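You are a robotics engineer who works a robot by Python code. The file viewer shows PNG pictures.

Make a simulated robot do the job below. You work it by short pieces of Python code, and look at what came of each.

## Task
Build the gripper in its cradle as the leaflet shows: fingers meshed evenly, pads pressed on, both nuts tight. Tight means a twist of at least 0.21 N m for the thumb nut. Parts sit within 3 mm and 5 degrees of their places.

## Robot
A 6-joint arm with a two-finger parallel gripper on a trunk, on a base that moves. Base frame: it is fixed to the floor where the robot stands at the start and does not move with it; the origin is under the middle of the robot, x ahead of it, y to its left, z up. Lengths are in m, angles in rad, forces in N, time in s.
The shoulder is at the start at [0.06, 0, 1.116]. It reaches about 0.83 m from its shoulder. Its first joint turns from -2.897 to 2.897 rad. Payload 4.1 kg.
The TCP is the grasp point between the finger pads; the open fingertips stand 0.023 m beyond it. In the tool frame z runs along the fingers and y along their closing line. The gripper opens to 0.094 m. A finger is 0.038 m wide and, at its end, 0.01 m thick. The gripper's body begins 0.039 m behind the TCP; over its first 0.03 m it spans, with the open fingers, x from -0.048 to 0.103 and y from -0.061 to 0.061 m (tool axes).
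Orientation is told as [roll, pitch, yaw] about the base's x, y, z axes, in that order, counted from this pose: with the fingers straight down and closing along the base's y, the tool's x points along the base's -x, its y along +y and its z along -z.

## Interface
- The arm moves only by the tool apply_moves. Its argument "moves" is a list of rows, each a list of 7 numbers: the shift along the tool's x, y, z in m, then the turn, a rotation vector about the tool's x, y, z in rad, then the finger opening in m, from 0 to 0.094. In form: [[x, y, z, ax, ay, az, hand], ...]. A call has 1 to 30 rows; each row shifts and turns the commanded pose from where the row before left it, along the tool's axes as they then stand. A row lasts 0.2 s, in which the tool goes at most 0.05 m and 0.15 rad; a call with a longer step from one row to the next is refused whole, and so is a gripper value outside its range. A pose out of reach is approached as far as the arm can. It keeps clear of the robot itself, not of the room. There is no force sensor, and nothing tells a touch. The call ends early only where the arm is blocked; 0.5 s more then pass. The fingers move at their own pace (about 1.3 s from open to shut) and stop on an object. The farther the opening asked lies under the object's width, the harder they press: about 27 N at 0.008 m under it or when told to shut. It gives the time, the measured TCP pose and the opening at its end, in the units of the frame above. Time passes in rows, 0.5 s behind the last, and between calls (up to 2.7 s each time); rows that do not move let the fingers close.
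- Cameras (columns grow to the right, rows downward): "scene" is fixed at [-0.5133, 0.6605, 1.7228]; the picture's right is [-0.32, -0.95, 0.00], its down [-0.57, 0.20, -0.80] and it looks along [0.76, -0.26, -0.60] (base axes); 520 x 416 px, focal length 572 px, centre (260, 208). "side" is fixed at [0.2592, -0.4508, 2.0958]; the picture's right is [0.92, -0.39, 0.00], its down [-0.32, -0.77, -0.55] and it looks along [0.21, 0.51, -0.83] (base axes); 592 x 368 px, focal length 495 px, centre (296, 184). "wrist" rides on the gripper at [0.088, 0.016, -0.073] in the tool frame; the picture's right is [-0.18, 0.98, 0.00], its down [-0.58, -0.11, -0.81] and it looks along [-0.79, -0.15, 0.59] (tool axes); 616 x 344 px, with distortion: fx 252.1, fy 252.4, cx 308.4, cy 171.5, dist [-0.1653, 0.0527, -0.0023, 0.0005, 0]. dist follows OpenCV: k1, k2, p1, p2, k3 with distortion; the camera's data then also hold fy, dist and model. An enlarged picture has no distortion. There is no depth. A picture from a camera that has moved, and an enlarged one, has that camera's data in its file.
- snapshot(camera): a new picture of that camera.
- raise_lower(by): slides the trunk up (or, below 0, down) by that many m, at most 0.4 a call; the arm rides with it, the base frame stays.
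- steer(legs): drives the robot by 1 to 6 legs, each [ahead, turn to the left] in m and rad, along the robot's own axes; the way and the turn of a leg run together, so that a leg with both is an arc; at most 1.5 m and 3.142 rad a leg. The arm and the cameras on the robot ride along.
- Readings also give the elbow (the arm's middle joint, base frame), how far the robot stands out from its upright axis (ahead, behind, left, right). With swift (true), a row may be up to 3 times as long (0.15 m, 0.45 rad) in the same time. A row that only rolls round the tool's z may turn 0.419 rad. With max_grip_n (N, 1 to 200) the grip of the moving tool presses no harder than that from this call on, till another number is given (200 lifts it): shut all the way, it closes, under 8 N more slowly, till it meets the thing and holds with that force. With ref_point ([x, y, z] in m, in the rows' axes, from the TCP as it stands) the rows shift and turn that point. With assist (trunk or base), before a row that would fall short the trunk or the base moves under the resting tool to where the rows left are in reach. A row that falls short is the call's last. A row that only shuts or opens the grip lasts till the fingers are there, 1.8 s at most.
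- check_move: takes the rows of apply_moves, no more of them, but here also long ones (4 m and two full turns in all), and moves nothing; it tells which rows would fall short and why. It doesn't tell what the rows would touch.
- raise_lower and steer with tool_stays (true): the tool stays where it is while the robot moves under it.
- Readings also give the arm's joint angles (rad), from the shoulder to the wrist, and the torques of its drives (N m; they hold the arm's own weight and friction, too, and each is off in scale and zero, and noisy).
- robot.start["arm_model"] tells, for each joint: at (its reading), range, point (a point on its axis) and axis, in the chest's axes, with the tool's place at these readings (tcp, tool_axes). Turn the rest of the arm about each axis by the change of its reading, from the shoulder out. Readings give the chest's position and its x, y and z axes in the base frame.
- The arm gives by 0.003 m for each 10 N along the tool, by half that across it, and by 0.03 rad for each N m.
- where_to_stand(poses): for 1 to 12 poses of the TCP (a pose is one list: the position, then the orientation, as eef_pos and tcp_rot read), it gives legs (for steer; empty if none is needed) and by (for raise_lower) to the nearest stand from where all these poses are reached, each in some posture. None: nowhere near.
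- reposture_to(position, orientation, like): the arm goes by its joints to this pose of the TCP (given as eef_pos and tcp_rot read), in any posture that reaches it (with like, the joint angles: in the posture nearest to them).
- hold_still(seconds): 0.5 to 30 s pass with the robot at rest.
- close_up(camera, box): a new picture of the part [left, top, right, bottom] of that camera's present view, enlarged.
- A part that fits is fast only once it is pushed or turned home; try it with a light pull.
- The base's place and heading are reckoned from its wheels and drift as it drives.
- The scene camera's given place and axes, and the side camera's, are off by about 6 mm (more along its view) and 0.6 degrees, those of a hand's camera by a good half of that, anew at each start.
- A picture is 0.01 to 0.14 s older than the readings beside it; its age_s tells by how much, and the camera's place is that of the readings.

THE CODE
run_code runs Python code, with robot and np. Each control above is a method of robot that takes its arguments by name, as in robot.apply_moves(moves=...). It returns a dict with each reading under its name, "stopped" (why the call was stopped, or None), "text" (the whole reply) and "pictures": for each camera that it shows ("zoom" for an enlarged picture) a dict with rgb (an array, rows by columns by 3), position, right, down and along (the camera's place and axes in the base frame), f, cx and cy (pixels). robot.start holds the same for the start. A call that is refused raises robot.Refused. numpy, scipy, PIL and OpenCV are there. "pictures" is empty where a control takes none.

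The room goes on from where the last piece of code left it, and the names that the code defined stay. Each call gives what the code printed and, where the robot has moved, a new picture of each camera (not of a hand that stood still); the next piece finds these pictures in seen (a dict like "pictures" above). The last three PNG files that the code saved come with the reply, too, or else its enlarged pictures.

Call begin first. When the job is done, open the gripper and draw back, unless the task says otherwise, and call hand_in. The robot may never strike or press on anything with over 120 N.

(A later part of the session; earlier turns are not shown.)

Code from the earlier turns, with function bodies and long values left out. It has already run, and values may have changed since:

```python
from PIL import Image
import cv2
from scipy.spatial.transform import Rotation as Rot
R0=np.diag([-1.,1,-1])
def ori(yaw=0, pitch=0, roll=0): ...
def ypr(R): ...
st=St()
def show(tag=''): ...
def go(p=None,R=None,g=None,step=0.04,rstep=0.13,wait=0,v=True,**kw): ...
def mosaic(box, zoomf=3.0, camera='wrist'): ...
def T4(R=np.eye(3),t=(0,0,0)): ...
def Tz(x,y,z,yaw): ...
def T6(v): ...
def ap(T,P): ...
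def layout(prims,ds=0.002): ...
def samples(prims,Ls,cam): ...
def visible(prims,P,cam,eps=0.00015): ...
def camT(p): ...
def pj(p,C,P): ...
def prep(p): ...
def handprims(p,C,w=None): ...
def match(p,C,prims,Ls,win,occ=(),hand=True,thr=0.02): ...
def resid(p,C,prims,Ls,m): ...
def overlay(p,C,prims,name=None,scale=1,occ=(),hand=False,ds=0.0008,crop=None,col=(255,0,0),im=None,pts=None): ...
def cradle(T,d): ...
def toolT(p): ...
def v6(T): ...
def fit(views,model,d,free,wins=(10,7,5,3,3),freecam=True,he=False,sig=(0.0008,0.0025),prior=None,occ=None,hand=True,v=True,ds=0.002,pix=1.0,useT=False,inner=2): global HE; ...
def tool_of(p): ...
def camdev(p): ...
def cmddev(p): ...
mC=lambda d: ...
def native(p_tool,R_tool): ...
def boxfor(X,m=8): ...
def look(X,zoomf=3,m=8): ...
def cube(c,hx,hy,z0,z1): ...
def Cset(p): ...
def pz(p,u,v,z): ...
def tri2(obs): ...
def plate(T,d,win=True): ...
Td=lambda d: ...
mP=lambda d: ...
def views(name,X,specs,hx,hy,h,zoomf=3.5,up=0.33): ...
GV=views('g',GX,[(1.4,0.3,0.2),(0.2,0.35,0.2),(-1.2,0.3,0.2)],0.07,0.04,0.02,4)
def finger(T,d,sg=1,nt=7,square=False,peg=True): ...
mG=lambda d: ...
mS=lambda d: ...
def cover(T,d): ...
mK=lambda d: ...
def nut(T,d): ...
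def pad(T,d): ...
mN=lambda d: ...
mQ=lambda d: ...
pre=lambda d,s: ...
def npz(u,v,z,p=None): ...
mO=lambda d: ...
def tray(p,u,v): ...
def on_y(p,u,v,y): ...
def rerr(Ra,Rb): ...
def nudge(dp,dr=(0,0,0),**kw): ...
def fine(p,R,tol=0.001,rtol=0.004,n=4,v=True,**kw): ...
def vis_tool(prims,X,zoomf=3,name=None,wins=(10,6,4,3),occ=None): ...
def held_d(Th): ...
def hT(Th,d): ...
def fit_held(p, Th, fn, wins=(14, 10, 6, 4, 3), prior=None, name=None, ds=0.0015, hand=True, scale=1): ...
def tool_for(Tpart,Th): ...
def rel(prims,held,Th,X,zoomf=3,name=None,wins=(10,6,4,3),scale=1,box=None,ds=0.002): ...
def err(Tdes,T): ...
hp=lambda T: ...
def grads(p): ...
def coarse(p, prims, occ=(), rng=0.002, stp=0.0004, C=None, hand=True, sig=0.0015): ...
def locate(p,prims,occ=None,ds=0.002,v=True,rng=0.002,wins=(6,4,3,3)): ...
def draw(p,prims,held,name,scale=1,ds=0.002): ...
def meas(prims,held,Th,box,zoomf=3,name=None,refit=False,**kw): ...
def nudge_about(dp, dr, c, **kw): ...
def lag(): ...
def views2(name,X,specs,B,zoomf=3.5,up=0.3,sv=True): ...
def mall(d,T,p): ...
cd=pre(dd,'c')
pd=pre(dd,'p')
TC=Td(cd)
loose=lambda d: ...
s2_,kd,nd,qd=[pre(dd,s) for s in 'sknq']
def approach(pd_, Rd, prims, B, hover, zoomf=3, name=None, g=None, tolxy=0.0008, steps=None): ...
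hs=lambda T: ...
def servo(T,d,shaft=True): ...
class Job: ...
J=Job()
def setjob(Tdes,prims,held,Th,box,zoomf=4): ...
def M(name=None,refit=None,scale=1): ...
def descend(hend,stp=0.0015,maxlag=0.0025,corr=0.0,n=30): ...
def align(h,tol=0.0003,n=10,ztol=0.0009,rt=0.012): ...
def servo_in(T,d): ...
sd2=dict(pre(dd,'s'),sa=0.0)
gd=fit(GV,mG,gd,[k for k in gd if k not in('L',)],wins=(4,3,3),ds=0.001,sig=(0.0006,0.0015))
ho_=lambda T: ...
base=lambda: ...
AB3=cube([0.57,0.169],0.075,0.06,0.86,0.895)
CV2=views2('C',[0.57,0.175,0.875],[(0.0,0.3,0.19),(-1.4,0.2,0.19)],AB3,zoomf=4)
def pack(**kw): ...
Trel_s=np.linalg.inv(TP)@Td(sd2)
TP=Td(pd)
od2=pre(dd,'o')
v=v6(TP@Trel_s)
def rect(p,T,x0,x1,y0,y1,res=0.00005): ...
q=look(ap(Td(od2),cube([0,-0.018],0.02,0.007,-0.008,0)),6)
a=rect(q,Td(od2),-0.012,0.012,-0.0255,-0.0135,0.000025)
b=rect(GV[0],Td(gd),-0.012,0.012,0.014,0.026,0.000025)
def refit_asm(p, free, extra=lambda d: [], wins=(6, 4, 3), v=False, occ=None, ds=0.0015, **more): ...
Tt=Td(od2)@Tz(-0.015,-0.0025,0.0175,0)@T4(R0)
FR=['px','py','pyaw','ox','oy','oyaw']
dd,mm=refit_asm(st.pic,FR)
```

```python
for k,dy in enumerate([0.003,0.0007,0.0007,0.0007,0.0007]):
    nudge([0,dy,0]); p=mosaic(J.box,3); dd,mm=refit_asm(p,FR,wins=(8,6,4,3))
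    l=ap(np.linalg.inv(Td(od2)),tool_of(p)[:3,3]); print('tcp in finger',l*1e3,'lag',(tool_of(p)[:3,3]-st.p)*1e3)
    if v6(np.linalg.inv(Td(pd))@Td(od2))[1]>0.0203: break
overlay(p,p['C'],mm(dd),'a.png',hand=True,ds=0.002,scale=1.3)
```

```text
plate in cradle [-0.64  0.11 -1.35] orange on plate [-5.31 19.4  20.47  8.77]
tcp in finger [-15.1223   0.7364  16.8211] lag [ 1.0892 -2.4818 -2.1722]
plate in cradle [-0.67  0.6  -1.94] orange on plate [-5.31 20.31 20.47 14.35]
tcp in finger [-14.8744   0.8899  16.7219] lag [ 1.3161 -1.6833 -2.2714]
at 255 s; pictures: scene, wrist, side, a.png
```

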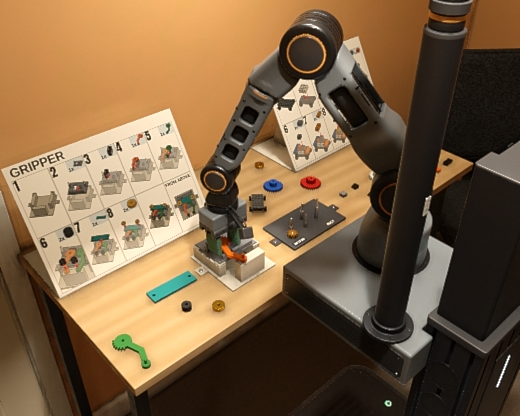

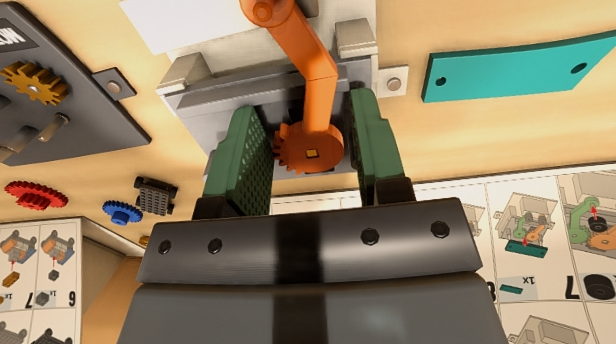

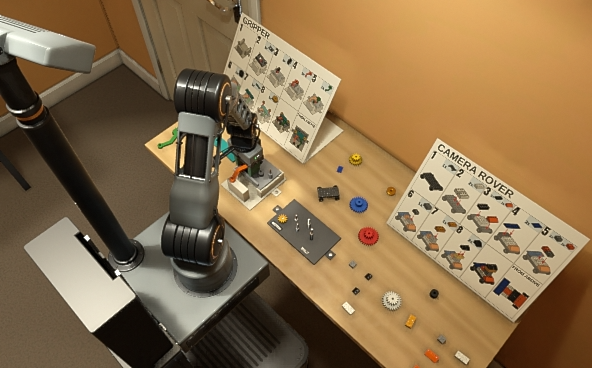

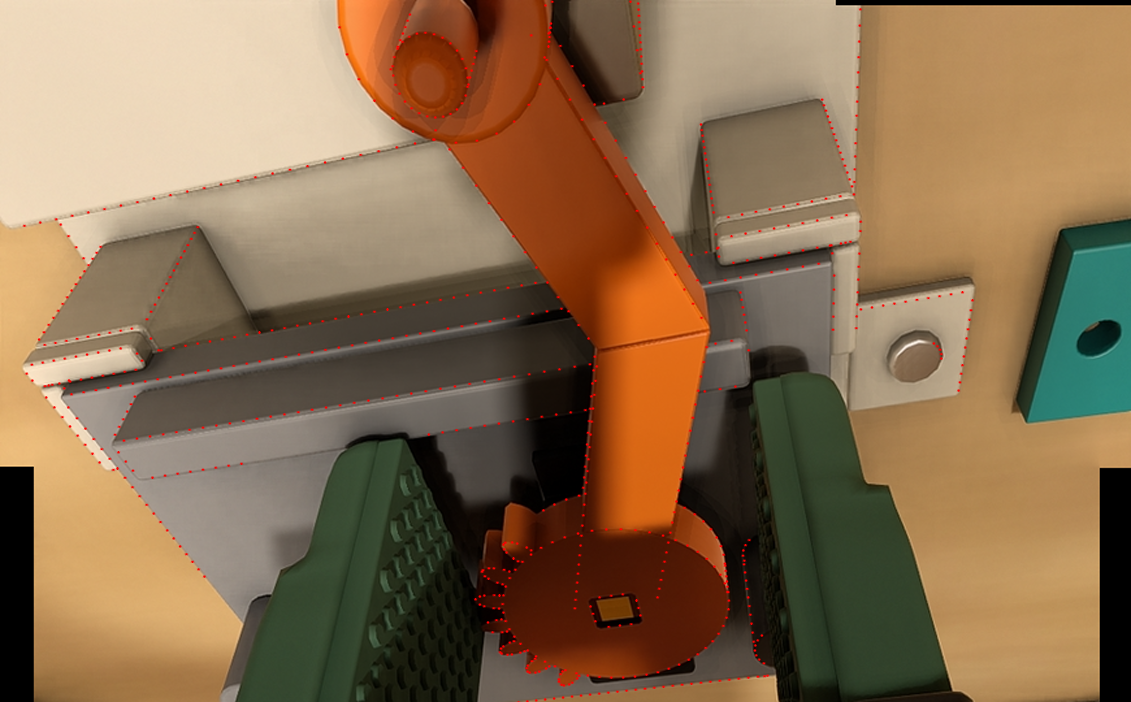

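```python
nudge([0,-0.0025,0]); nudge([0,0,0.05],step=0.012); go(st.p+[0,0,0.03],g=0.094,v=False)
CV3=views2('D',[0.57,0.175,0.875],[(0.0,0.3,0.19),(-1.4,0.2,0.19)],AB3,zoomf=4)
dd,mm=refit_asm(CV3,FR+['oz'],ds=0.001)
Tt=Td(gd)@Tz(-0.0135,0.002,0.019,0)@T4(R0); print(Tt[:3,3],ypr(Tt[:3,:3]))
go([0.54,0.40,0.97],ori(-0.3),v=False); go(Tt[:3,3]+[0,0,0.08],Tt[:3,:3],g=0.05,v=False)
GB=ap(Td(gd),cube([-0.033,0],0.056,0.025,-0.008,0.008))
fine(Tt[:3,3]+[0,0,0.02],Tt[:3,:3],step=0.02,n=1)
setjob(Tt,mG(gd),lambda T:[],np.eye(4),[235,0,385,175],3)
M(); align(0.012,tol=0.001,ztol=0.002); descend(0.001,stp=0.006,maxlag=0.003,corr=0.5); align(0,tol=0.0005,ztol=0.0005,n=6); M('a.png')
```

```text
D 0 [0.5705 0.1799 0.9592] (840, 995, 3)
D 1 [0.5735 0.1836 0.9588] (726, 1165, 3)
plate in cradle [-0.45  0.5  -0.99] orange on plate [-5.43 20.47 20.44 12.2 ]
[0.5179 0.492  0.8467] [0.0389 0.     0.    ]
fine 0 left [0.47 0.4  1.05] [ 2.1 -3.9  4.9] cmd-off [-2.8  1.5  2.2]
togo [  0.15  -0.15 -18.72] mrad [ 2. -3.  5.] lag [ 2.7 -1.3 -3.5] inl 228/273 dev [ 0.61 -0.29 -0.09] tau -20.83 -5.63 w 0.0495
togo [  0.24   1.17 -12.58] mrad [ 3. -4.  6.] lag [ 2.4 -2.5 -2.9] inl 234/285 dev [ 0.1  -0.54  0.19] tau -20.89 -5.53 w 0.0495
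togo [ -0.58  -1.42 -12.45] mrad [ 2. -4.  6.] lag [ 3.  -1.1 -2.5] inl 244/282 dev [-1.03  0.14 -0.21] tau -20.16 -5.95 w 0.0495
togo [  0.07  -0.42 -12.12] mrad [ 3. -4.  6.] lag [ 2.6 -1.3 -2.6] inl 245/286 dev [-0.08 -0.61  0.39] tau -21.04 -5.6 w 0.0495
togo [-0.57 -0.08 -5.62] mrad [ 3. -4.  6.] lag [ 3.3 -1.5 -3.1] inl 248/295 dev [-0.67  0.04  0.32] tau -21.08 -5.76 w 0.0495
togo [ 0.01  0.51 -1.  ] mrad [ 4. -4.  6.] lag [ 3.  -2.  -2.8] inl 258/309 dev [-0.19 -0.82  0.08] tau -20.96 -5.73 w 0.0495
togo [ 0.49 -1.   -0.69] mrad [ 3. -4.  6.] lag [ 2.5 -1.  -2.1] inl 260/317 dev [ 0.29 -0.64 -0.07] tau -20.68 -5.84 w 0.0495
togo [-0.27 -0.55 -0.25] mrad [ 3. -4.  6.] lag [ 3.  -1.  -2.2] inl 266/311 dev [-0.58  0.    0.12] tau -21.04 -5.5 w 0.0495
togo [0.11 0.03 0.94] mrad [ 3. -3.  6.] lag [ 2.7 -1.4 -3.4] inl 263/316 dev [-0.99 -0.02  0.55] tau -20.89 -5.84 w 0.0495
togo [-0.37  0.42  1.07] mrad [ 2. -4.  6.] lag [ 3.1 -1.7 -3.8] inl 259/311 dev [-0.36 -0.77 -0.04] tau -20.77 -5.71 w 0.0495
togo [-0.46  0.39  0.38] mrad [ 3. -3.  6.] lag [ 3.  -2.  -3.1] inl 255/309 dev [ 0.32 -0.46 -0.07] tau -21.17 -6.24 w 0.0495
togo [-0.46  0.39  0.38] mrad [ 3. -3.  6.] lag [ 3.  -2.  -3.1] inl 254/309 dev [ 0.32 -0.46 -0.07] tau -21.17 -6.24 w 0.0495
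at 271 s; pictures: scene, wrist, side, a.png
```

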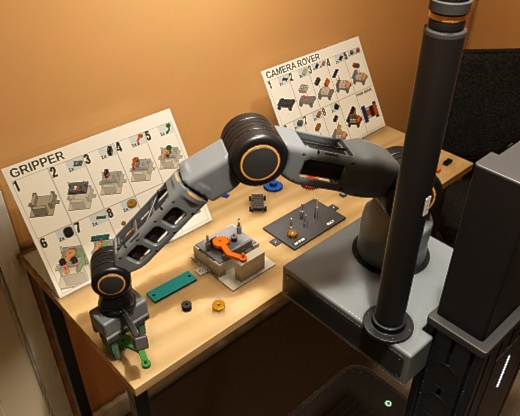

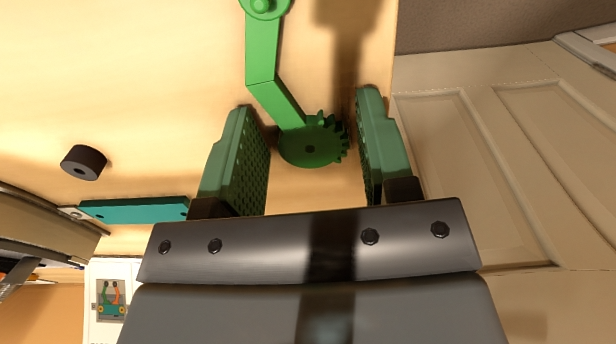

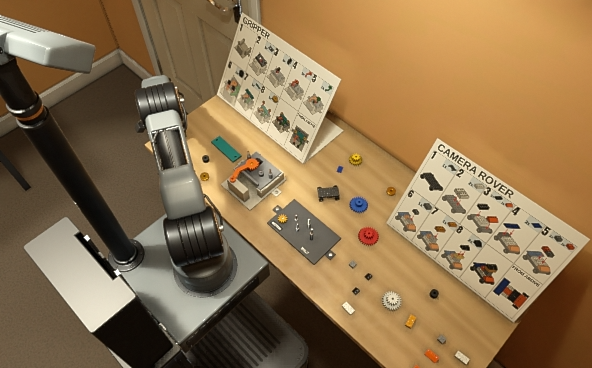

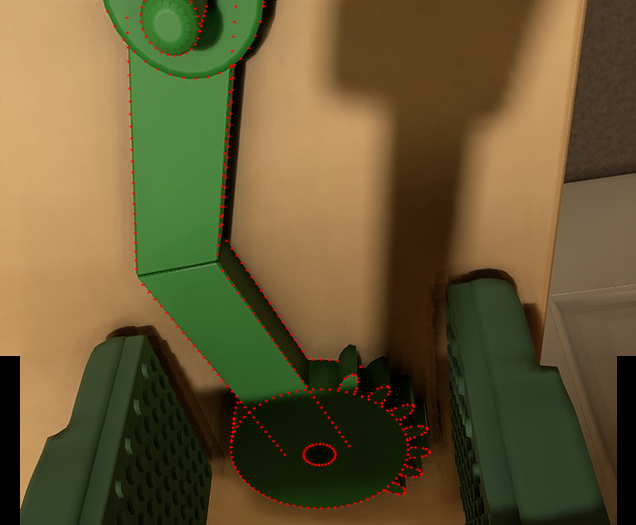

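```python
Tpre=J.Tt
go(g=0.028); go(wait=2)
hg=lambda T: finger(T,gd)
Th=np.linalg.inv(Tpre)@Td(gd); print(Th[:3,3],Rot.from_matrix(R0@Th[:3,:3]).as_euler('xyz')[::-1]); Th[1,3]=-0.002
p=mosaic([235,0,365,180],5); Th=fit_held(p,Th,hg,wins=(14,10,6,4,3),prior=dict(hx=0.002,hy=0.002,hz=0.0005,ha=0.01,hb=0.01,hc=0.05),ds=0.001)
nudge([0,0,0.004]); nudge([0,0,0.008],step=0.004); go(wait=3,v=False)
p=mosaic([235,0,365,180],5); Th=fit_held(p,Th,hg,wins=(10,6,4,3),prior=dict(hx=0.001,hy=0.001,hz=0.0005,ha=0.01,hb=0.01),name='a.png',ds=0.001,scale=1.2); show()
```

```text
t 272.4 pos [0.5184 0.491  0.8468] ypr [ 0.034  0.005 -0.002] err mm [ 3.03 -2.62 -2.68] mrad [-3.7  8.4 -8.3] w 0.0378 
    q [-1.089  1.065  0.     1.288  0.005  0.791  1.052] tau [  0.81 -21.14   0.46  -6.12  -0.05   0.05   0.08] chest z 1.116
 t 273.1 pos [0.5184 0.491  0.8468] ypr [ 0.034  0.005 -0.002] err mm [ 3.03 -2.62 -2.68] mrad [-3.7  8.4 -8.3] w 0.0378 
    q [-1.089  1.065  0.     1.288  0.005  0.791  1.052] tau [  0.54 -20.96   0.33  -6.14  -0.07   0.04   0.07] chest z 1.116
[-0.0131 -0.0015  0.0186] [ 0.0062 -0.0035  0.0031]
match [(404, 0.49)]
hx=-0.01(0.08) hy=-0.13(0.04) hz=0.14(0.08) ha=2.69(2.02) hb=-1.62(1.81) hc=-5.90(0.78)
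in hand [-13.121   -2.134   18.4303] ypr [ 0.0002 -0.0051  0.0058]
match [(402, 0.54)]
hx=-0.01(0.08) hy=0.00(0.04) hz=-0.00(0.08) ha=0.24(2.07) hb=0.09(1.87) hc=-0.01(0.82)
in hand [-13.1126  -2.1297  18.4339] ypr [ 0.0002 -0.005   0.0061]
 t 275.3 pos [0.5189 0.4917 0.858 ] ypr [ 0.034  0.004 -0.002] err mm [ 3.53 -1.96 -3.48] mrad [-3.7  7.4 -8.3] w 0.0378 
    q [-1.091  1.04   0.     1.295  0.003  0.808  1.052] tau [  0.7  -20.96   0.39  -5.92  -0.11   0.01   0.04] chest z 1.116
at 275 s; pictures: scene, wrist, side, a.png
```

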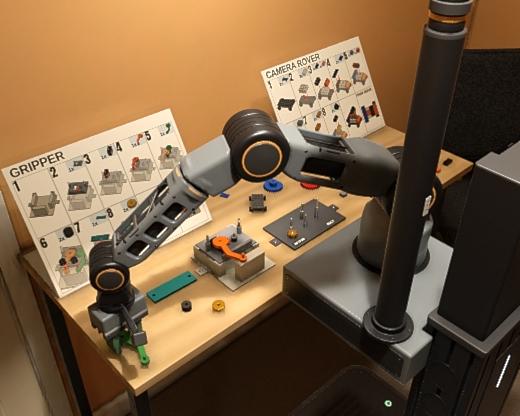

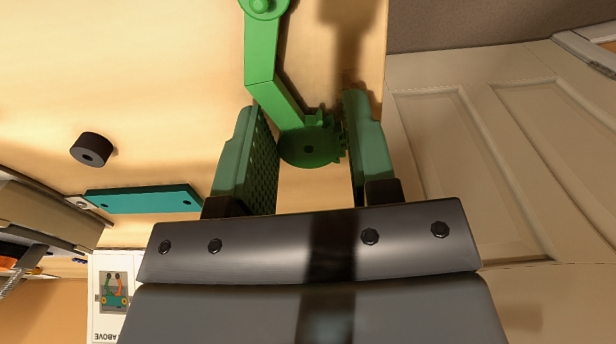

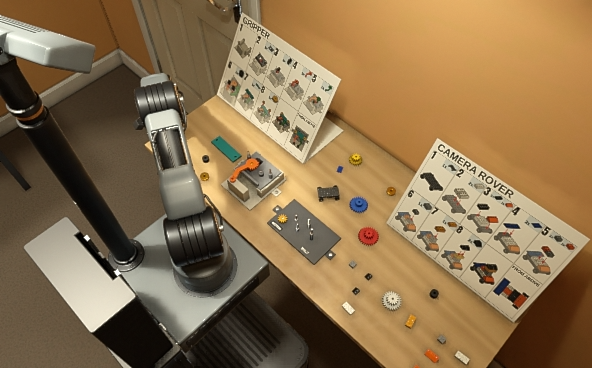

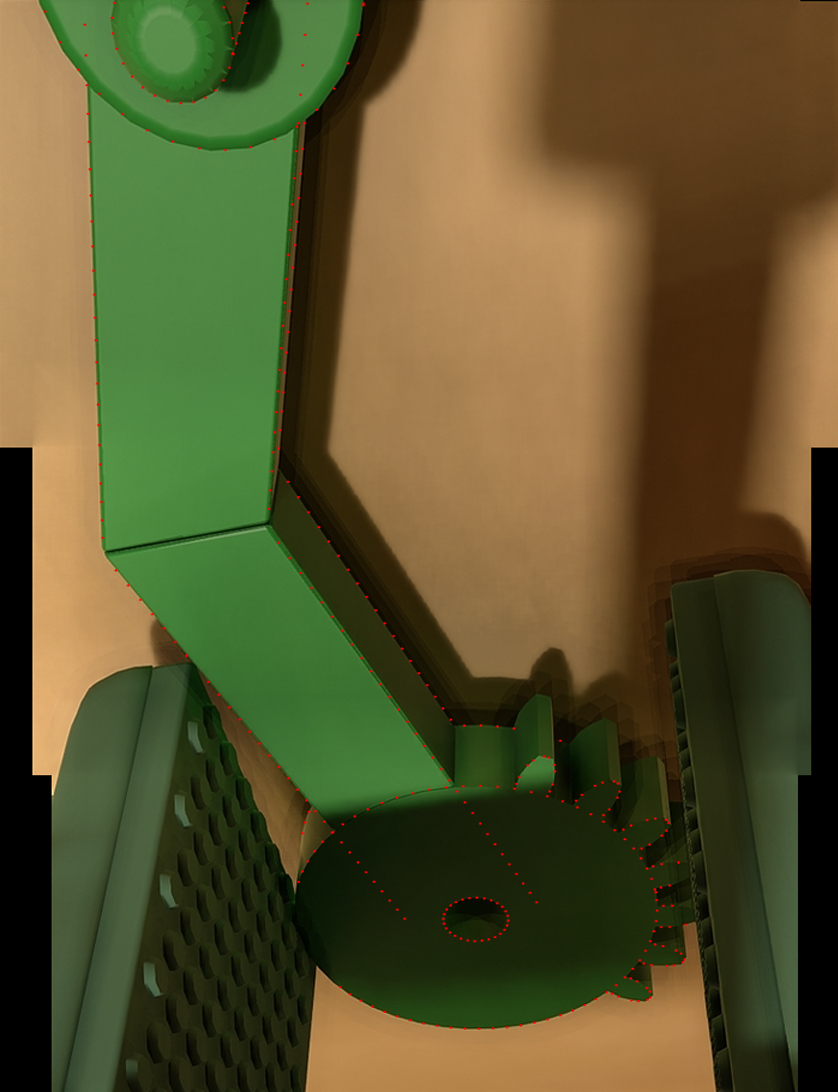

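```python
def gtarget():
    o=v6(np.linalg.inv(Td(pd))@Td(od2)); yg=-(o[5]+(o[0]-pd['px'])/0.02)
    return Td(pd)@Tz(pd['px'],pd['py'],0.0205,yg)
asm=lambda: mC(cd)+plate(Td(pd),pd,win=False)+mO(od2)
Tgr=gtarget()
setjob(Tgr,asm(),hg,Th,[190,0,490,170],3); J.pt=np.array([0,0,-0.008])
p_,R_=tool_for(Tz(0,0,0.025,0)@Tgr,Th); print(p_)
go([0.53,0.48,0.965],step=0.02,v=False); go([p_[0],p_[1],0.965],R_,step=0.025,v=False)
fine(p_,R_,step=0.015,n=2)
M(refit=dict(hx=0.001,hy=0.001,hz=0.0005,ha=0.01,hb=0.01))
ok=align(0.0100,tol=0.00025,rt=0.009,n=12); print(ok); M('a.png',scale=1.3)
```

```text
[0.5746 0.1524 0.9275]
fine 1 left [0.88 0.1  0.86] [-2.   1.   1.9] cmd-off [-3.   0.5  1.3]
match [(418, 0.31)]
hx=-0.03(0.12) hy=0.01(0.06) hz=-0.06(0.12) ha=-3.54(3.35) hb=0.04(2.97) hc=0.80(1.18)
in hand [-13.0836  -2.1229  18.491 ] ypr [ 0.001  -0.005   0.0025]
togo [  0.72   0.48 -23.47] mrad [3. 4. 3.] lag [ 2.2 -0.9 -2.8] inl 498/664 dev [ 0.16 -0.58 -0.16] tau -12.79 -4.19 w 0.0378
togo [-0.15 -0.57 -9.08] mrad [2. 2. 3.] lag [ 2.4 -0.4 -3.7] inl 477/612 dev [-0.52 -0.12 -0.42] tau -14.02 -3.67 w 0.0378
togo [ -0.56   0.25 -10.35] mrad [2. 3. 3.] lag [ 2.9 -0.6 -3.4] inl 486/627 dev [-0.56  0.12 -1.03] tau -13.36 -3.99 w 0.0378
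togo [  0.06  -0.48 -10.19] mrad [3. 3. 4.] lag [ 2.6  0.  -3.4] inl 488/621 dev [-0.28 -0.59 -0.19] tau -13.58 -3.99 w 0.0378
togo [  0.73   1.65 -10.05] mrad [2. 3. 3.] lag [ 2.1 -1.9 -3.5] inl 482/628 dev [-0.46  0.32  0.31] tau -13.77 -3.67 w 0.0378
togo [  0.72   1.63 -10.1 ] mrad [2. 3. 3.] lag [ 1.8 -2.3 -3.4] inl 485/630 dev [-0.5   0.24  0.31] tau -12.6 -4.07 w 0.0378
togo [ -0.01   0.78 -10.03] mrad [2. 3. 4.] lag [ 2.4 -1.8 -3.4] inl 477/620 dev [-0.22 -0.76 -0.31] tau -12.45 -4.17 w 0.0378
togo [ 0.03  0.72 -9.98] mrad [2. 3. 3.] lag [ 2.3 -2.  -3.4] inl 475/620 dev [-0.18 -0.65 -0.32] tau -13.24 -3.81 w 0.0378
togo [ 0.06  0.76 -9.98] mrad [2. 3. 3.] lag [ 2.2 -2.4 -3.4] inl 474/622 dev [-0.19 -0.64 -0.37] tau -13.56 -4.19 w 0.0378
togo [  0.9   -0.05 -11.03] mrad [2. 3. 4.] lag [ 1.2 -2.  -2.4] inl 493/625 dev [-0.54 -0.35  0.27] tau -13.09 -3.78 w 0.0378
togo [  0.84  -0.02 -10.94] mrad [2. 3. 3.] lag [ 1.1 -2.1 -2.3] inl 500/626 dev [-0.57 -0.29  0.25] tau -12.66 -4.02 w 0.0378
togo [  0.09  -0.81 -10.79] mrad [2. 3. 4.] lag [ 1.8 -1.3 -2.2] inl 485/622 dev [-0.71 -0.36 -1.02] tau -12.39 -4.05 w 0.0378
togo [  0.11  -0.87 -10.73] mrad [2. 3. 4.] lag [ 1.6 -1.1 -2. ] inl 489/622 dev [-0.67 -0.3  -1.09] tau -13.4 -4.01 w 0.0378
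False
togo [  0.11  -0.87 -10.73] mrad [2. 3. 4.] lag [ 1.6 -1.1 -2. ] inl 489/622 dev [-0.67 -0.3  -1.08] tau -13.4 -4.01 w 0.0378
at 287 s; pictures: scene, wrist, side, a.png
```

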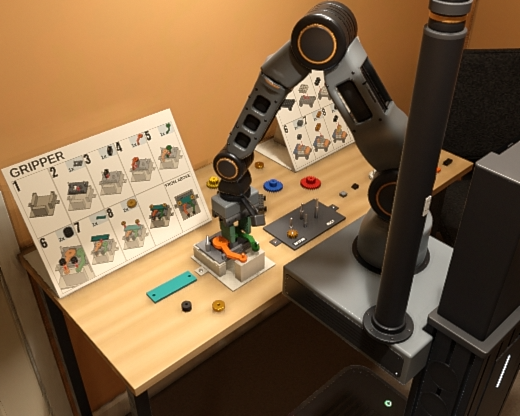

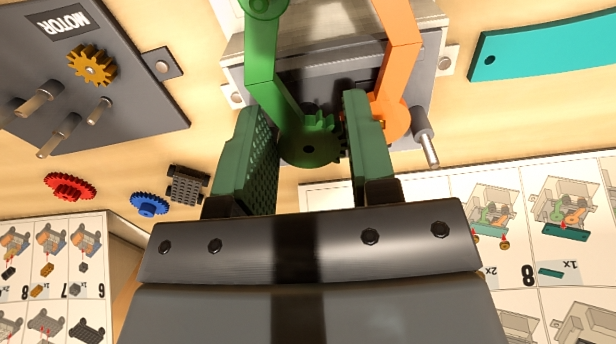

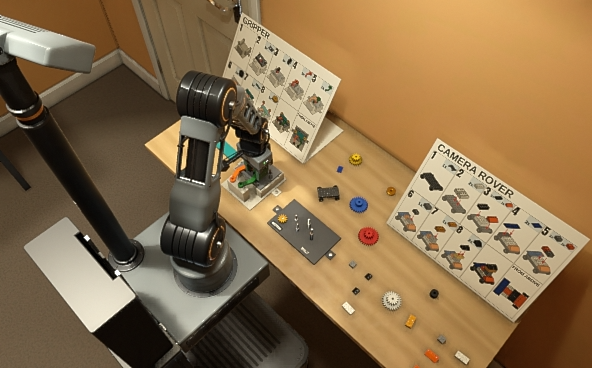

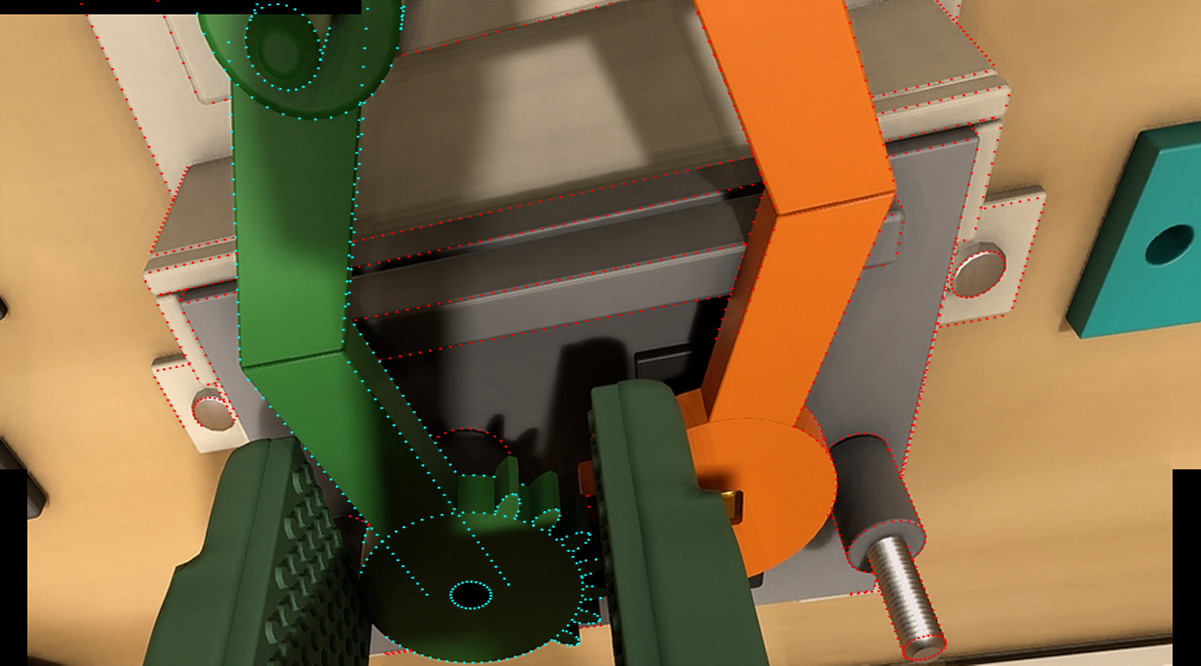

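```python
J.prims=plate(Td(pd),pd,win=False)+mO(od2)+mC(cd)
nudge([0,-0.0003,-0.0012]); M()
ok=align(0.0090,tol=0.0003,rt=0.012,n=10,ztol=0.0007); print(ok)
ok=descend(0.0045,stp=0.001,maxlag=0.0015,corr=0.0); print(ok)
M('a.png',refit=dict(hx=0.001,hy=0.001,hz=0.001,ha=0.02,hb=0.02),scale=1.3)
```

```text
togo [ 0.77 -0.28 -9.48] mrad [2. 3. 3.] lag [ 1.  -1.4 -2.1] inl 479/611 dev [-1.74  0.11 -0.6 ] tau -12.99 -3.81 w 0.0378
togo [ 0.08  0.34 -9.3 ] mrad [2. 3. 3.] lag [ 0.9 -1.7 -1.8] inl 489/622 dev [-0.21  0.22  0.17] tau -12.76 -4.18 w 0.0378
togo [ 0.02  0.38 -9.3 ] mrad [2. 3. 4.] lag [ 1.4 -1.9 -1.4] inl 481/624 dev [-0.16  0.2   0.16] tau -13.21 -4.13 w 0.0378
togo [ 0.04  0.36 -9.33] mrad [2. 3. 4.] lag [ 1.  -2.  -1.4] inl 484/624 dev [-0.17  0.16  0.14] tau -12.98 -3.86 w 0.0378
togo [ 0.05  0.36 -9.34] mrad [2. 3. 4.] lag [ 1.2 -2.  -1.3] inl 485/624 dev [-0.12  0.13  0.15] tau -13.29 -3.93 w 0.0378
togo [ 0.04  0.37 -9.35] mrad [2. 3. 4.] lag [ 1.  -2.4 -1.2] inl 481/624 dev [-0.16  0.14  0.16] tau -13.26 -3.74 w 0.0378
togo [-0.36 -0.26 -8.5 ] mrad [2. 3. 3.] lag [ 1.2 -1.6 -2. ] inl 475/607 dev [-0.47  0.85 -1.14] tau -13.74 -3.55 w 0.0378
togo [-0.33 -0.1  -8.58] mrad [2. 3. 4.] lag [ 1.5 -1.9 -1.9] inl 473/609 dev [-0.5   0.8  -1.06] tau -13.18 -4.04 w 0.0378
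togo [-0.96 -0.86 -8.48] mrad [2. 3. 4.] lag [ 2.  -1.1 -1.9] inl 479/608 dev [-1.38 -0.4  -0.08] tau -12.94 -4.26 w 0.0376
togo [-0.95 -0.93 -8.45] mrad [2. 3. 3.] lag [ 2.3 -0.9 -2.2] inl 481/605 dev [-1.32 -0.41 -0.11] tau -13.22 -3.96 w 0.038
togo [-0.27 -0.35 -8.26] mrad [2. 3. 3.] lag [ 1.8 -1.2 -2.6] inl 468/600 dev [-0.35  0.23 -0.27] tau -13.65 -3.9 w 0.038
False
togo [-0.29 -0.28 -8.32] mrad [2. 3. 4.] lag [ 1.9 -1.3 -1.5] inl 475/603 dev [-0.38  0.19 -0.26] tau -12.98 -4.17 w 0.038
togo [-0.22  0.53 -7.4 ] mrad [4. 2. 4.] lag [ 1.8 -2.1 -1.4] inl 465/601 dev [-0.55  0.07 -0.23] tau -12.55 -4.05 w 0.0377
togo [ 0.18 -0.18 -6.02] mrad [3. 3. 4.] lag [ 1.4 -1.4 -1.8] inl 465/591 dev [-0.39 -0.17 -0.76] tau -12.57 -3.41 w 0.0376
togo [ 0.2  -0.09 -4.85] mrad [3. 3. 4.] lag [ 1.4 -1.4 -2. ] inl 462/587 dev [-0.27  0.6   0.42] tau -12.72 -4.45 w 0.0377
togo [ 0.06 -0.23 -4.38] mrad [2. 4. 4.] lag [ 1.5 -1.4 -1.8] inl 462/588 dev [-0.2   0.62  0.36] tau -12.44 -3.38 w 0.0377
True
match [(418, 0.27)]
hx=0.01(0.13) hy=0.00(0.06) hz=0.00(0.13) ha=-1.13(3.48) hb=-1.61(3.12) hc=0.44(1.20)
in hand [-13.0909  -2.1184  18.4896] ypr [ 0.0015 -0.0066  0.0014]
togo [ 0.04 -0.22 -4.38] mrad [3. 6. 3.] lag [ 1.5 -1.4 -1.8] inl 463/588 dev [-0.2   0.61  0.36] tau -12.44 -3.38 w 0.0377
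at 294 s; pictures: scene, wrist, side, a.png
```

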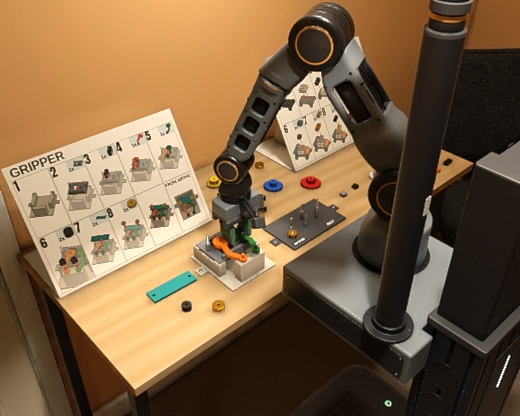

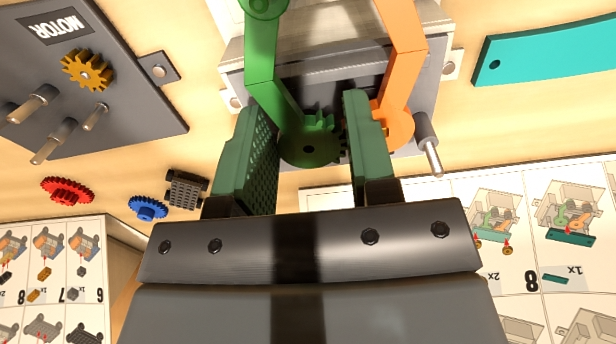

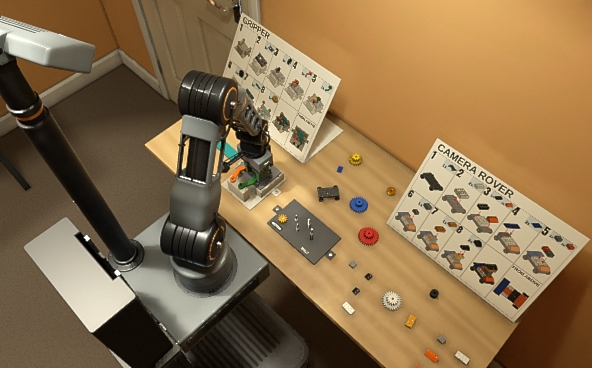

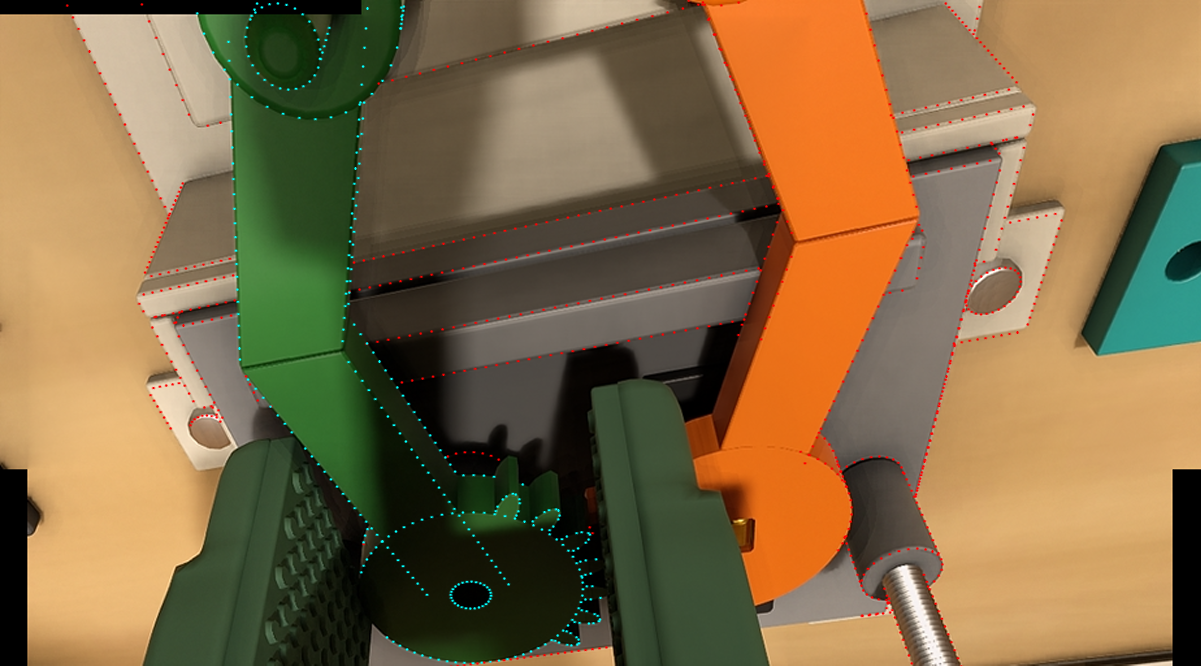

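```python
go(g=0.044,wait=3); nudge([0,0,0.05],step=0.012); go(st.p+[0,0,0.02],g=0.094,v=False)
EV=views2('E',[0.565,0.17,0.875],[(0.0,0.3,0.2),(-1.4,0.1,0.19),(1.4,0.1,0.19)],AB3,zoomf=4)
v=v6(Tgr); gd2=dict(gd,x=v[0],y=v[1],z=v[2],yaw=v[5])
dd,mm=refit_asm(EV,FR+['oz','gx','gy','gz','gyaw'],extra=lambda d:mG(pre(d,'g')),ds=0.001,g=gd2,wins=(8,6,4,3))
gd2=pre(dd,'g'); print('green on plate',v6(np.linalg.inv(Td(pd))@Td(gd2))*1e3)
for i in range(3): overlay(EV[i],EV[i]['C'],mm(dd),'abc'[i]+'.png',hand=True,ds=0.003,scale=1.2)
```

```text
t 295.0 pos [0.5751 0.1522 0.9066] ypr [-0.019  0.004 -0.004] err mm [ 2.12 -1.78 -2.06] mrad [-1.3  2.5 -5.9] w 0.0435 
    q [-0.454  0.48   0.     2.236 -0.005  0.429  0.478] tau [  0.16 -12.3    0.34  -3.4   -0.01   0.04   0.06] chest z 1.116
E 0 [0.5622 0.1761 0.9685] (839, 931, 3)
E 1 [0.5671 0.1868 0.9576] (713, 1201, 3)
E 2 [0.5574 0.1549 0.9576] (792, 1168, 3)
plate in cradle [-0.46  0.52 -0.34] orange on plate [-5.38 20.51 20.53  7.01]
green on plate [ -5.5857 -20.1427  20.5686   0.       0.     -20.29  ]
at 306 s; pictures: scene, wrist, side, a.png, b.png, c.png
```

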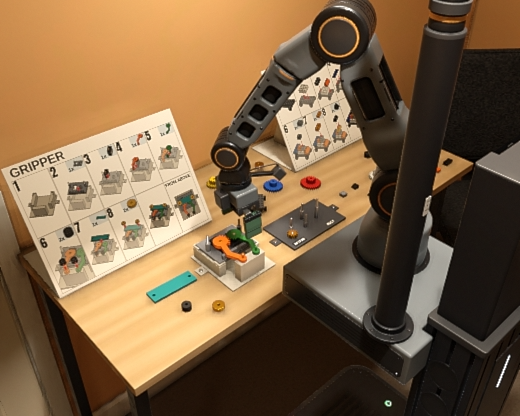

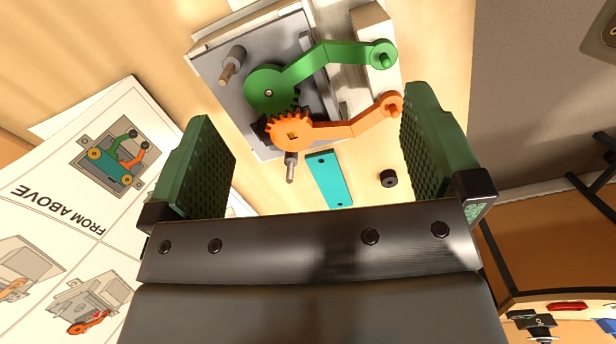

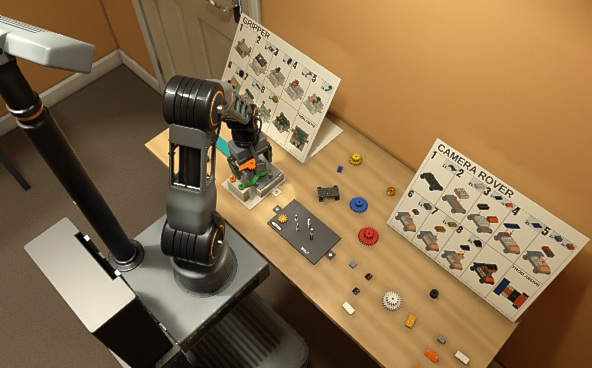

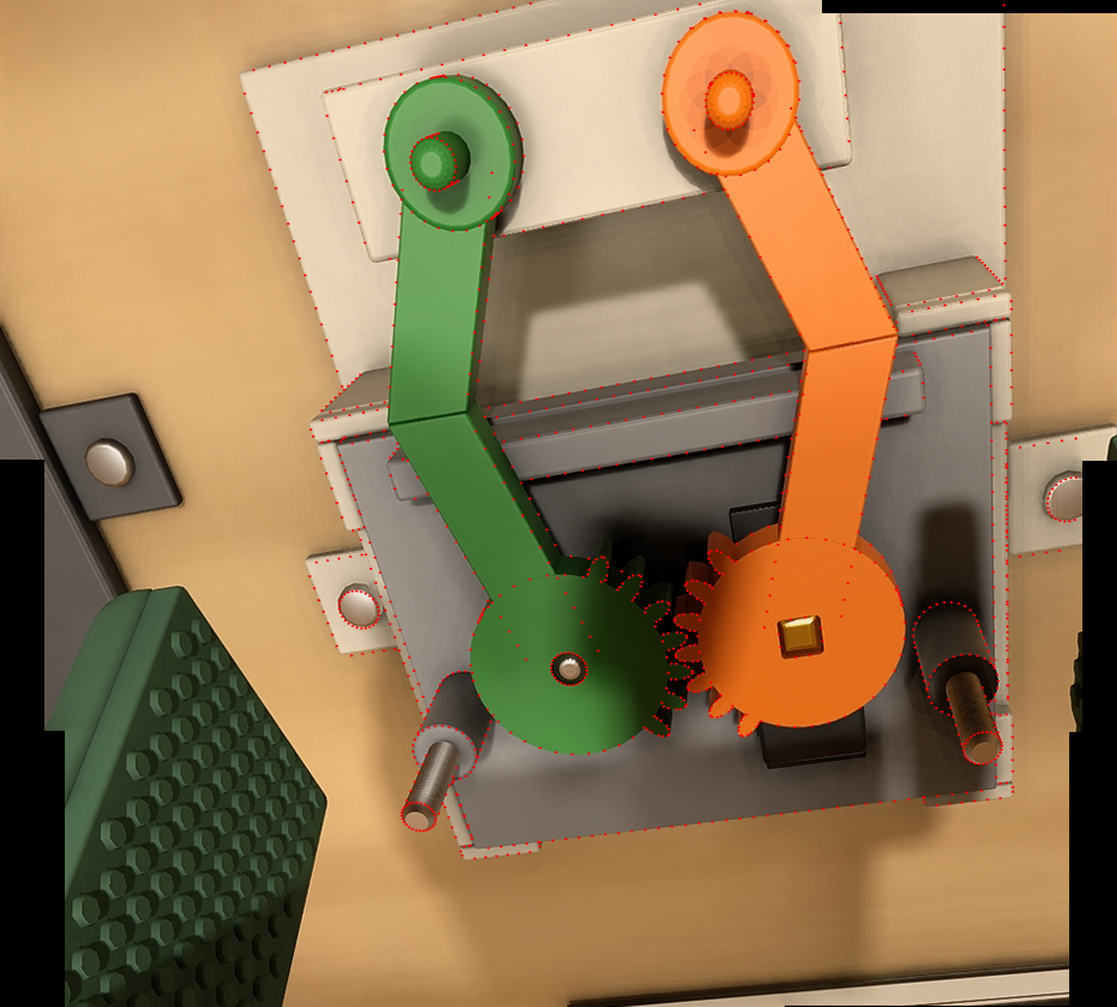

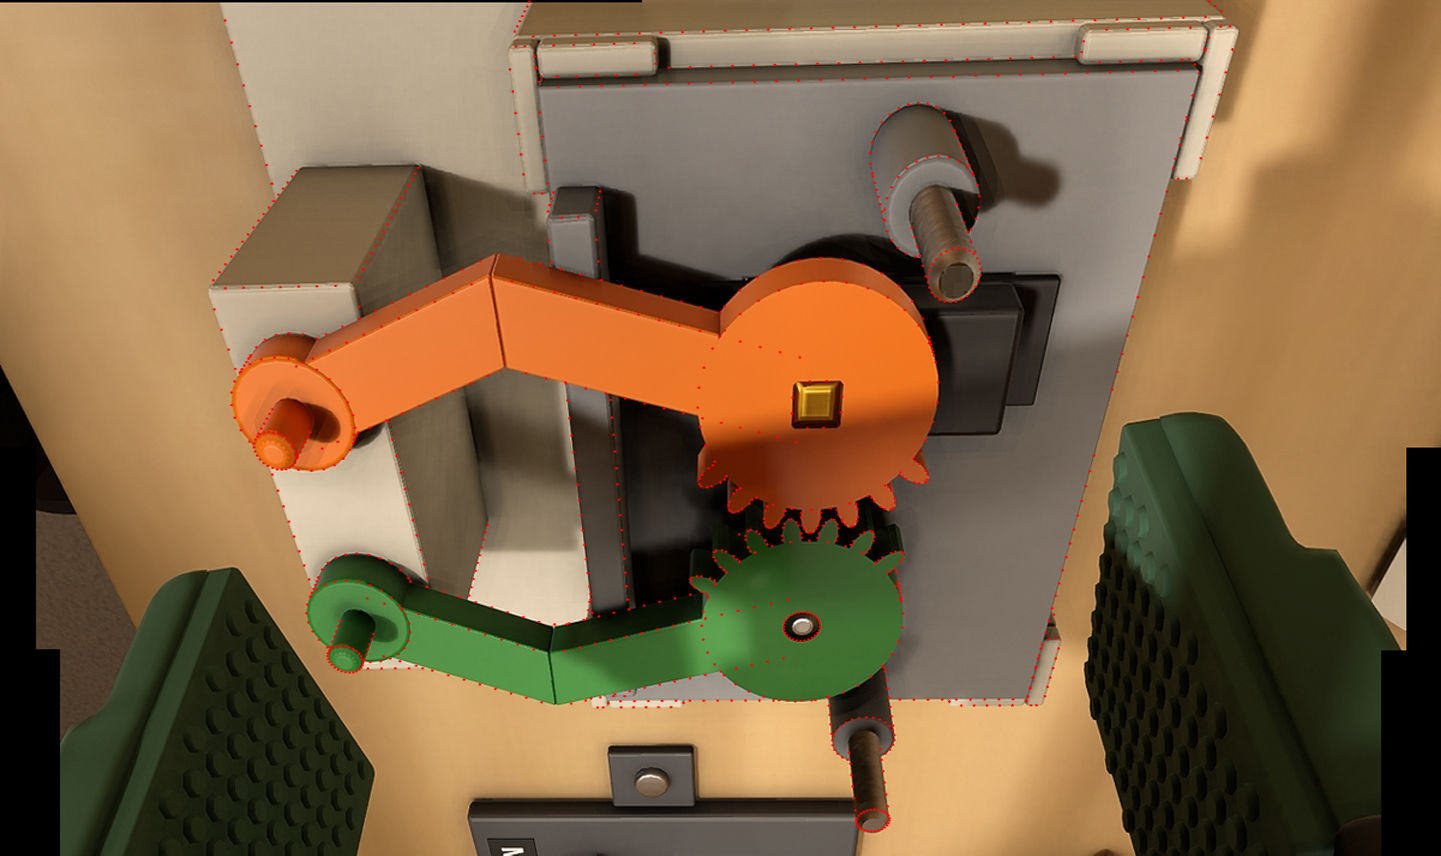

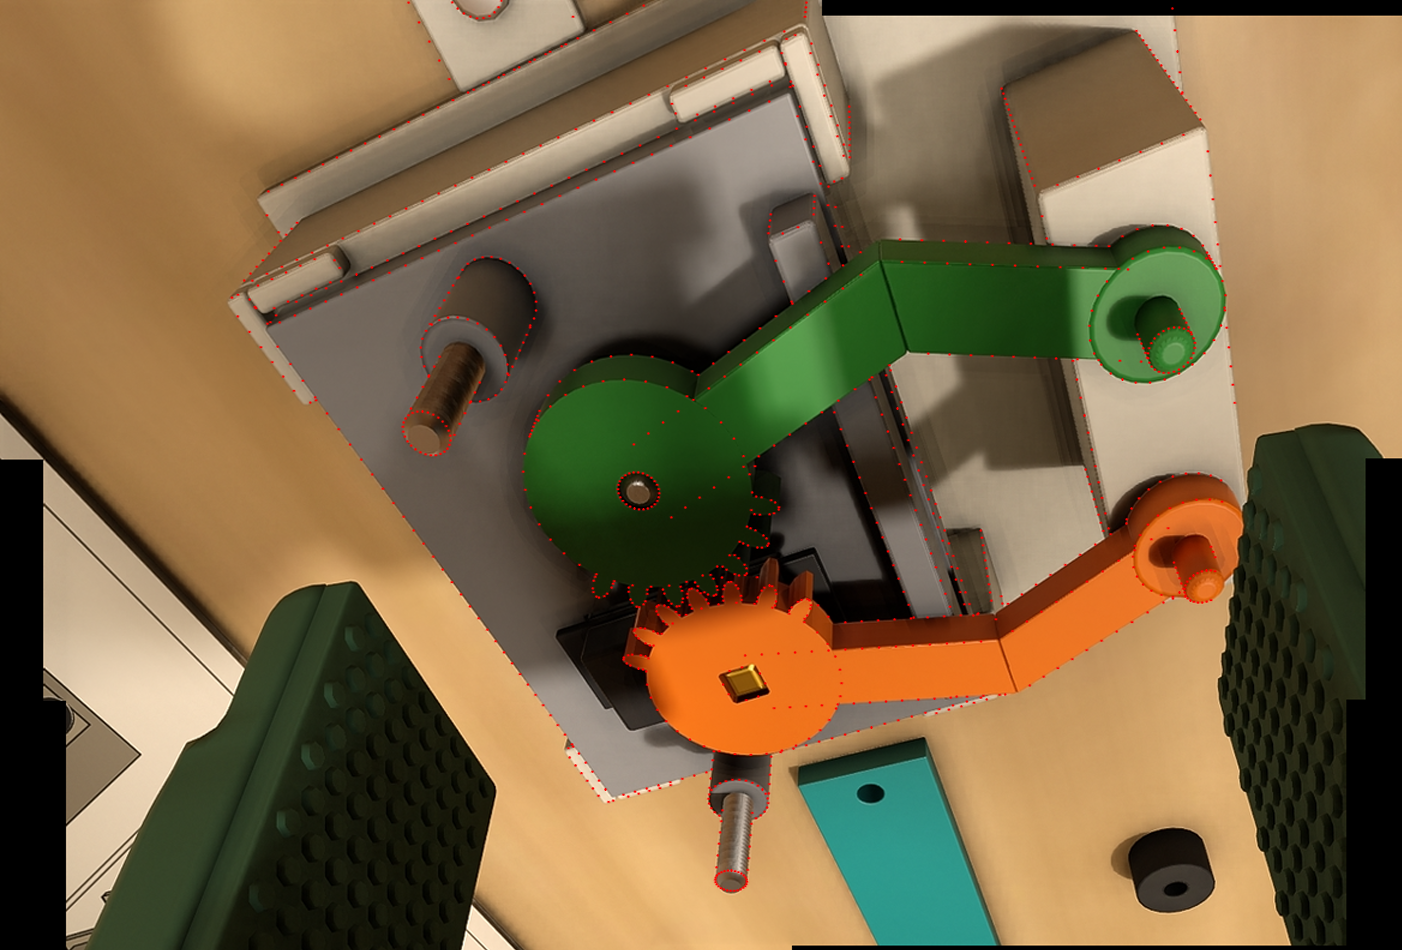

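```python
asm=lambda: mC(cd)+plate(Td(pd),pd,win=False)+mO(od2)+mG(gd2)
Tt=Tz(qd['x'],qd['y'],qd['z']+0.012,-np.pi/2)@T4(R0)
go([0.54,0.30,0.97],ori(0),v=False); go(Tt[:3,3]+[0,0,0.07],Tt[:3,:3],g=0.04,v=False)
fine(Tt[:3,3]+[0,0,0.025],Tt[:3,:3],step=0.02,n=1)
setjob(Tt,asm()+mK(kd)+mN(nd)+mQ(qd),lambda T:[],np.eye(4),[200,40,500,215],3)
M(); align(0.016,tol=0.001,ztol=0.002); descend(0.001,stp=0.006,maxlag=0.003,corr=0.5); align(0,tol=0.0006,ztol=0.001,n=4); M('a.png')
```

```text
fine 0 left [ 0.32  0.4  -1.61] [ 4.  -5.   1.2] cmd-off [-2.1  1.8  4.2]
togo [ -0.51   0.19 -24.92] mrad [ 3. -6.  0.] lag [ 2.6 -2.  -4.2] inl 239/272 dev [ 0.43  0.05 -0.52] tau -16.49 -4.47 w 0.0404
togo [  1.09  -0.23 -16.57] mrad [ 4. -6. -0.] lag [ 1.5 -1.8 -3.7] inl 243/267 dev [ 0.26 -0.22  0.19] tau -17.09 -4.07 w 0.0404
togo [ -0.37  -0.38 -16.53] mrad [ 3. -6. -0.] lag [ 1.8 -1.4 -3.1] inl 235/260 dev [ 0.38  0.37 -0.65] tau -16.42 -4.81 w 0.0404
togo [  0.44   0.45 -10.79] mrad [ 3. -6. -1.] lag [ 1.2 -2.  -2.9] inl 201/230 dev [ 1.05 -0.01  0.11] tau -16.69 -4.33 w 0.0404
togo [ 0.58  0.38 -3.57] mrad [ 4. -6. -1.] lag [ 0.9 -2.2 -4.1] inl 202/233 dev [-0.27  0.22  0.46] tau -16.69 -4.38 w 0.0404
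togo [-0.95 -0.05 -0.57] mrad [ 4. -7. -1.] lag [ 2.1 -1.9 -4.2] inl 200/232 dev [-0.18  0.61 -0.51] tau -17.09 -4.27 w 0.0404
togo [ 0.54 -0.21 -0.51] mrad [ 4. -8. -1.] lag [ 1.6 -1.7 -3.7] inl 206/236 dev [ 0.26 -0.14 -0.5 ] tau -17.21 -3.82 w 0.0404
togo [ 0.54 -0.2  -0.5 ] mrad [ 4. -8. -1.] lag [ 1.6 -1.7 -3.7] inl 210/236 dev [ 0.26 -0.15 -0.51] tau -17.21 -3.82 w 0.0404
at 316 s; pictures: scene, wrist, side, a.png
```

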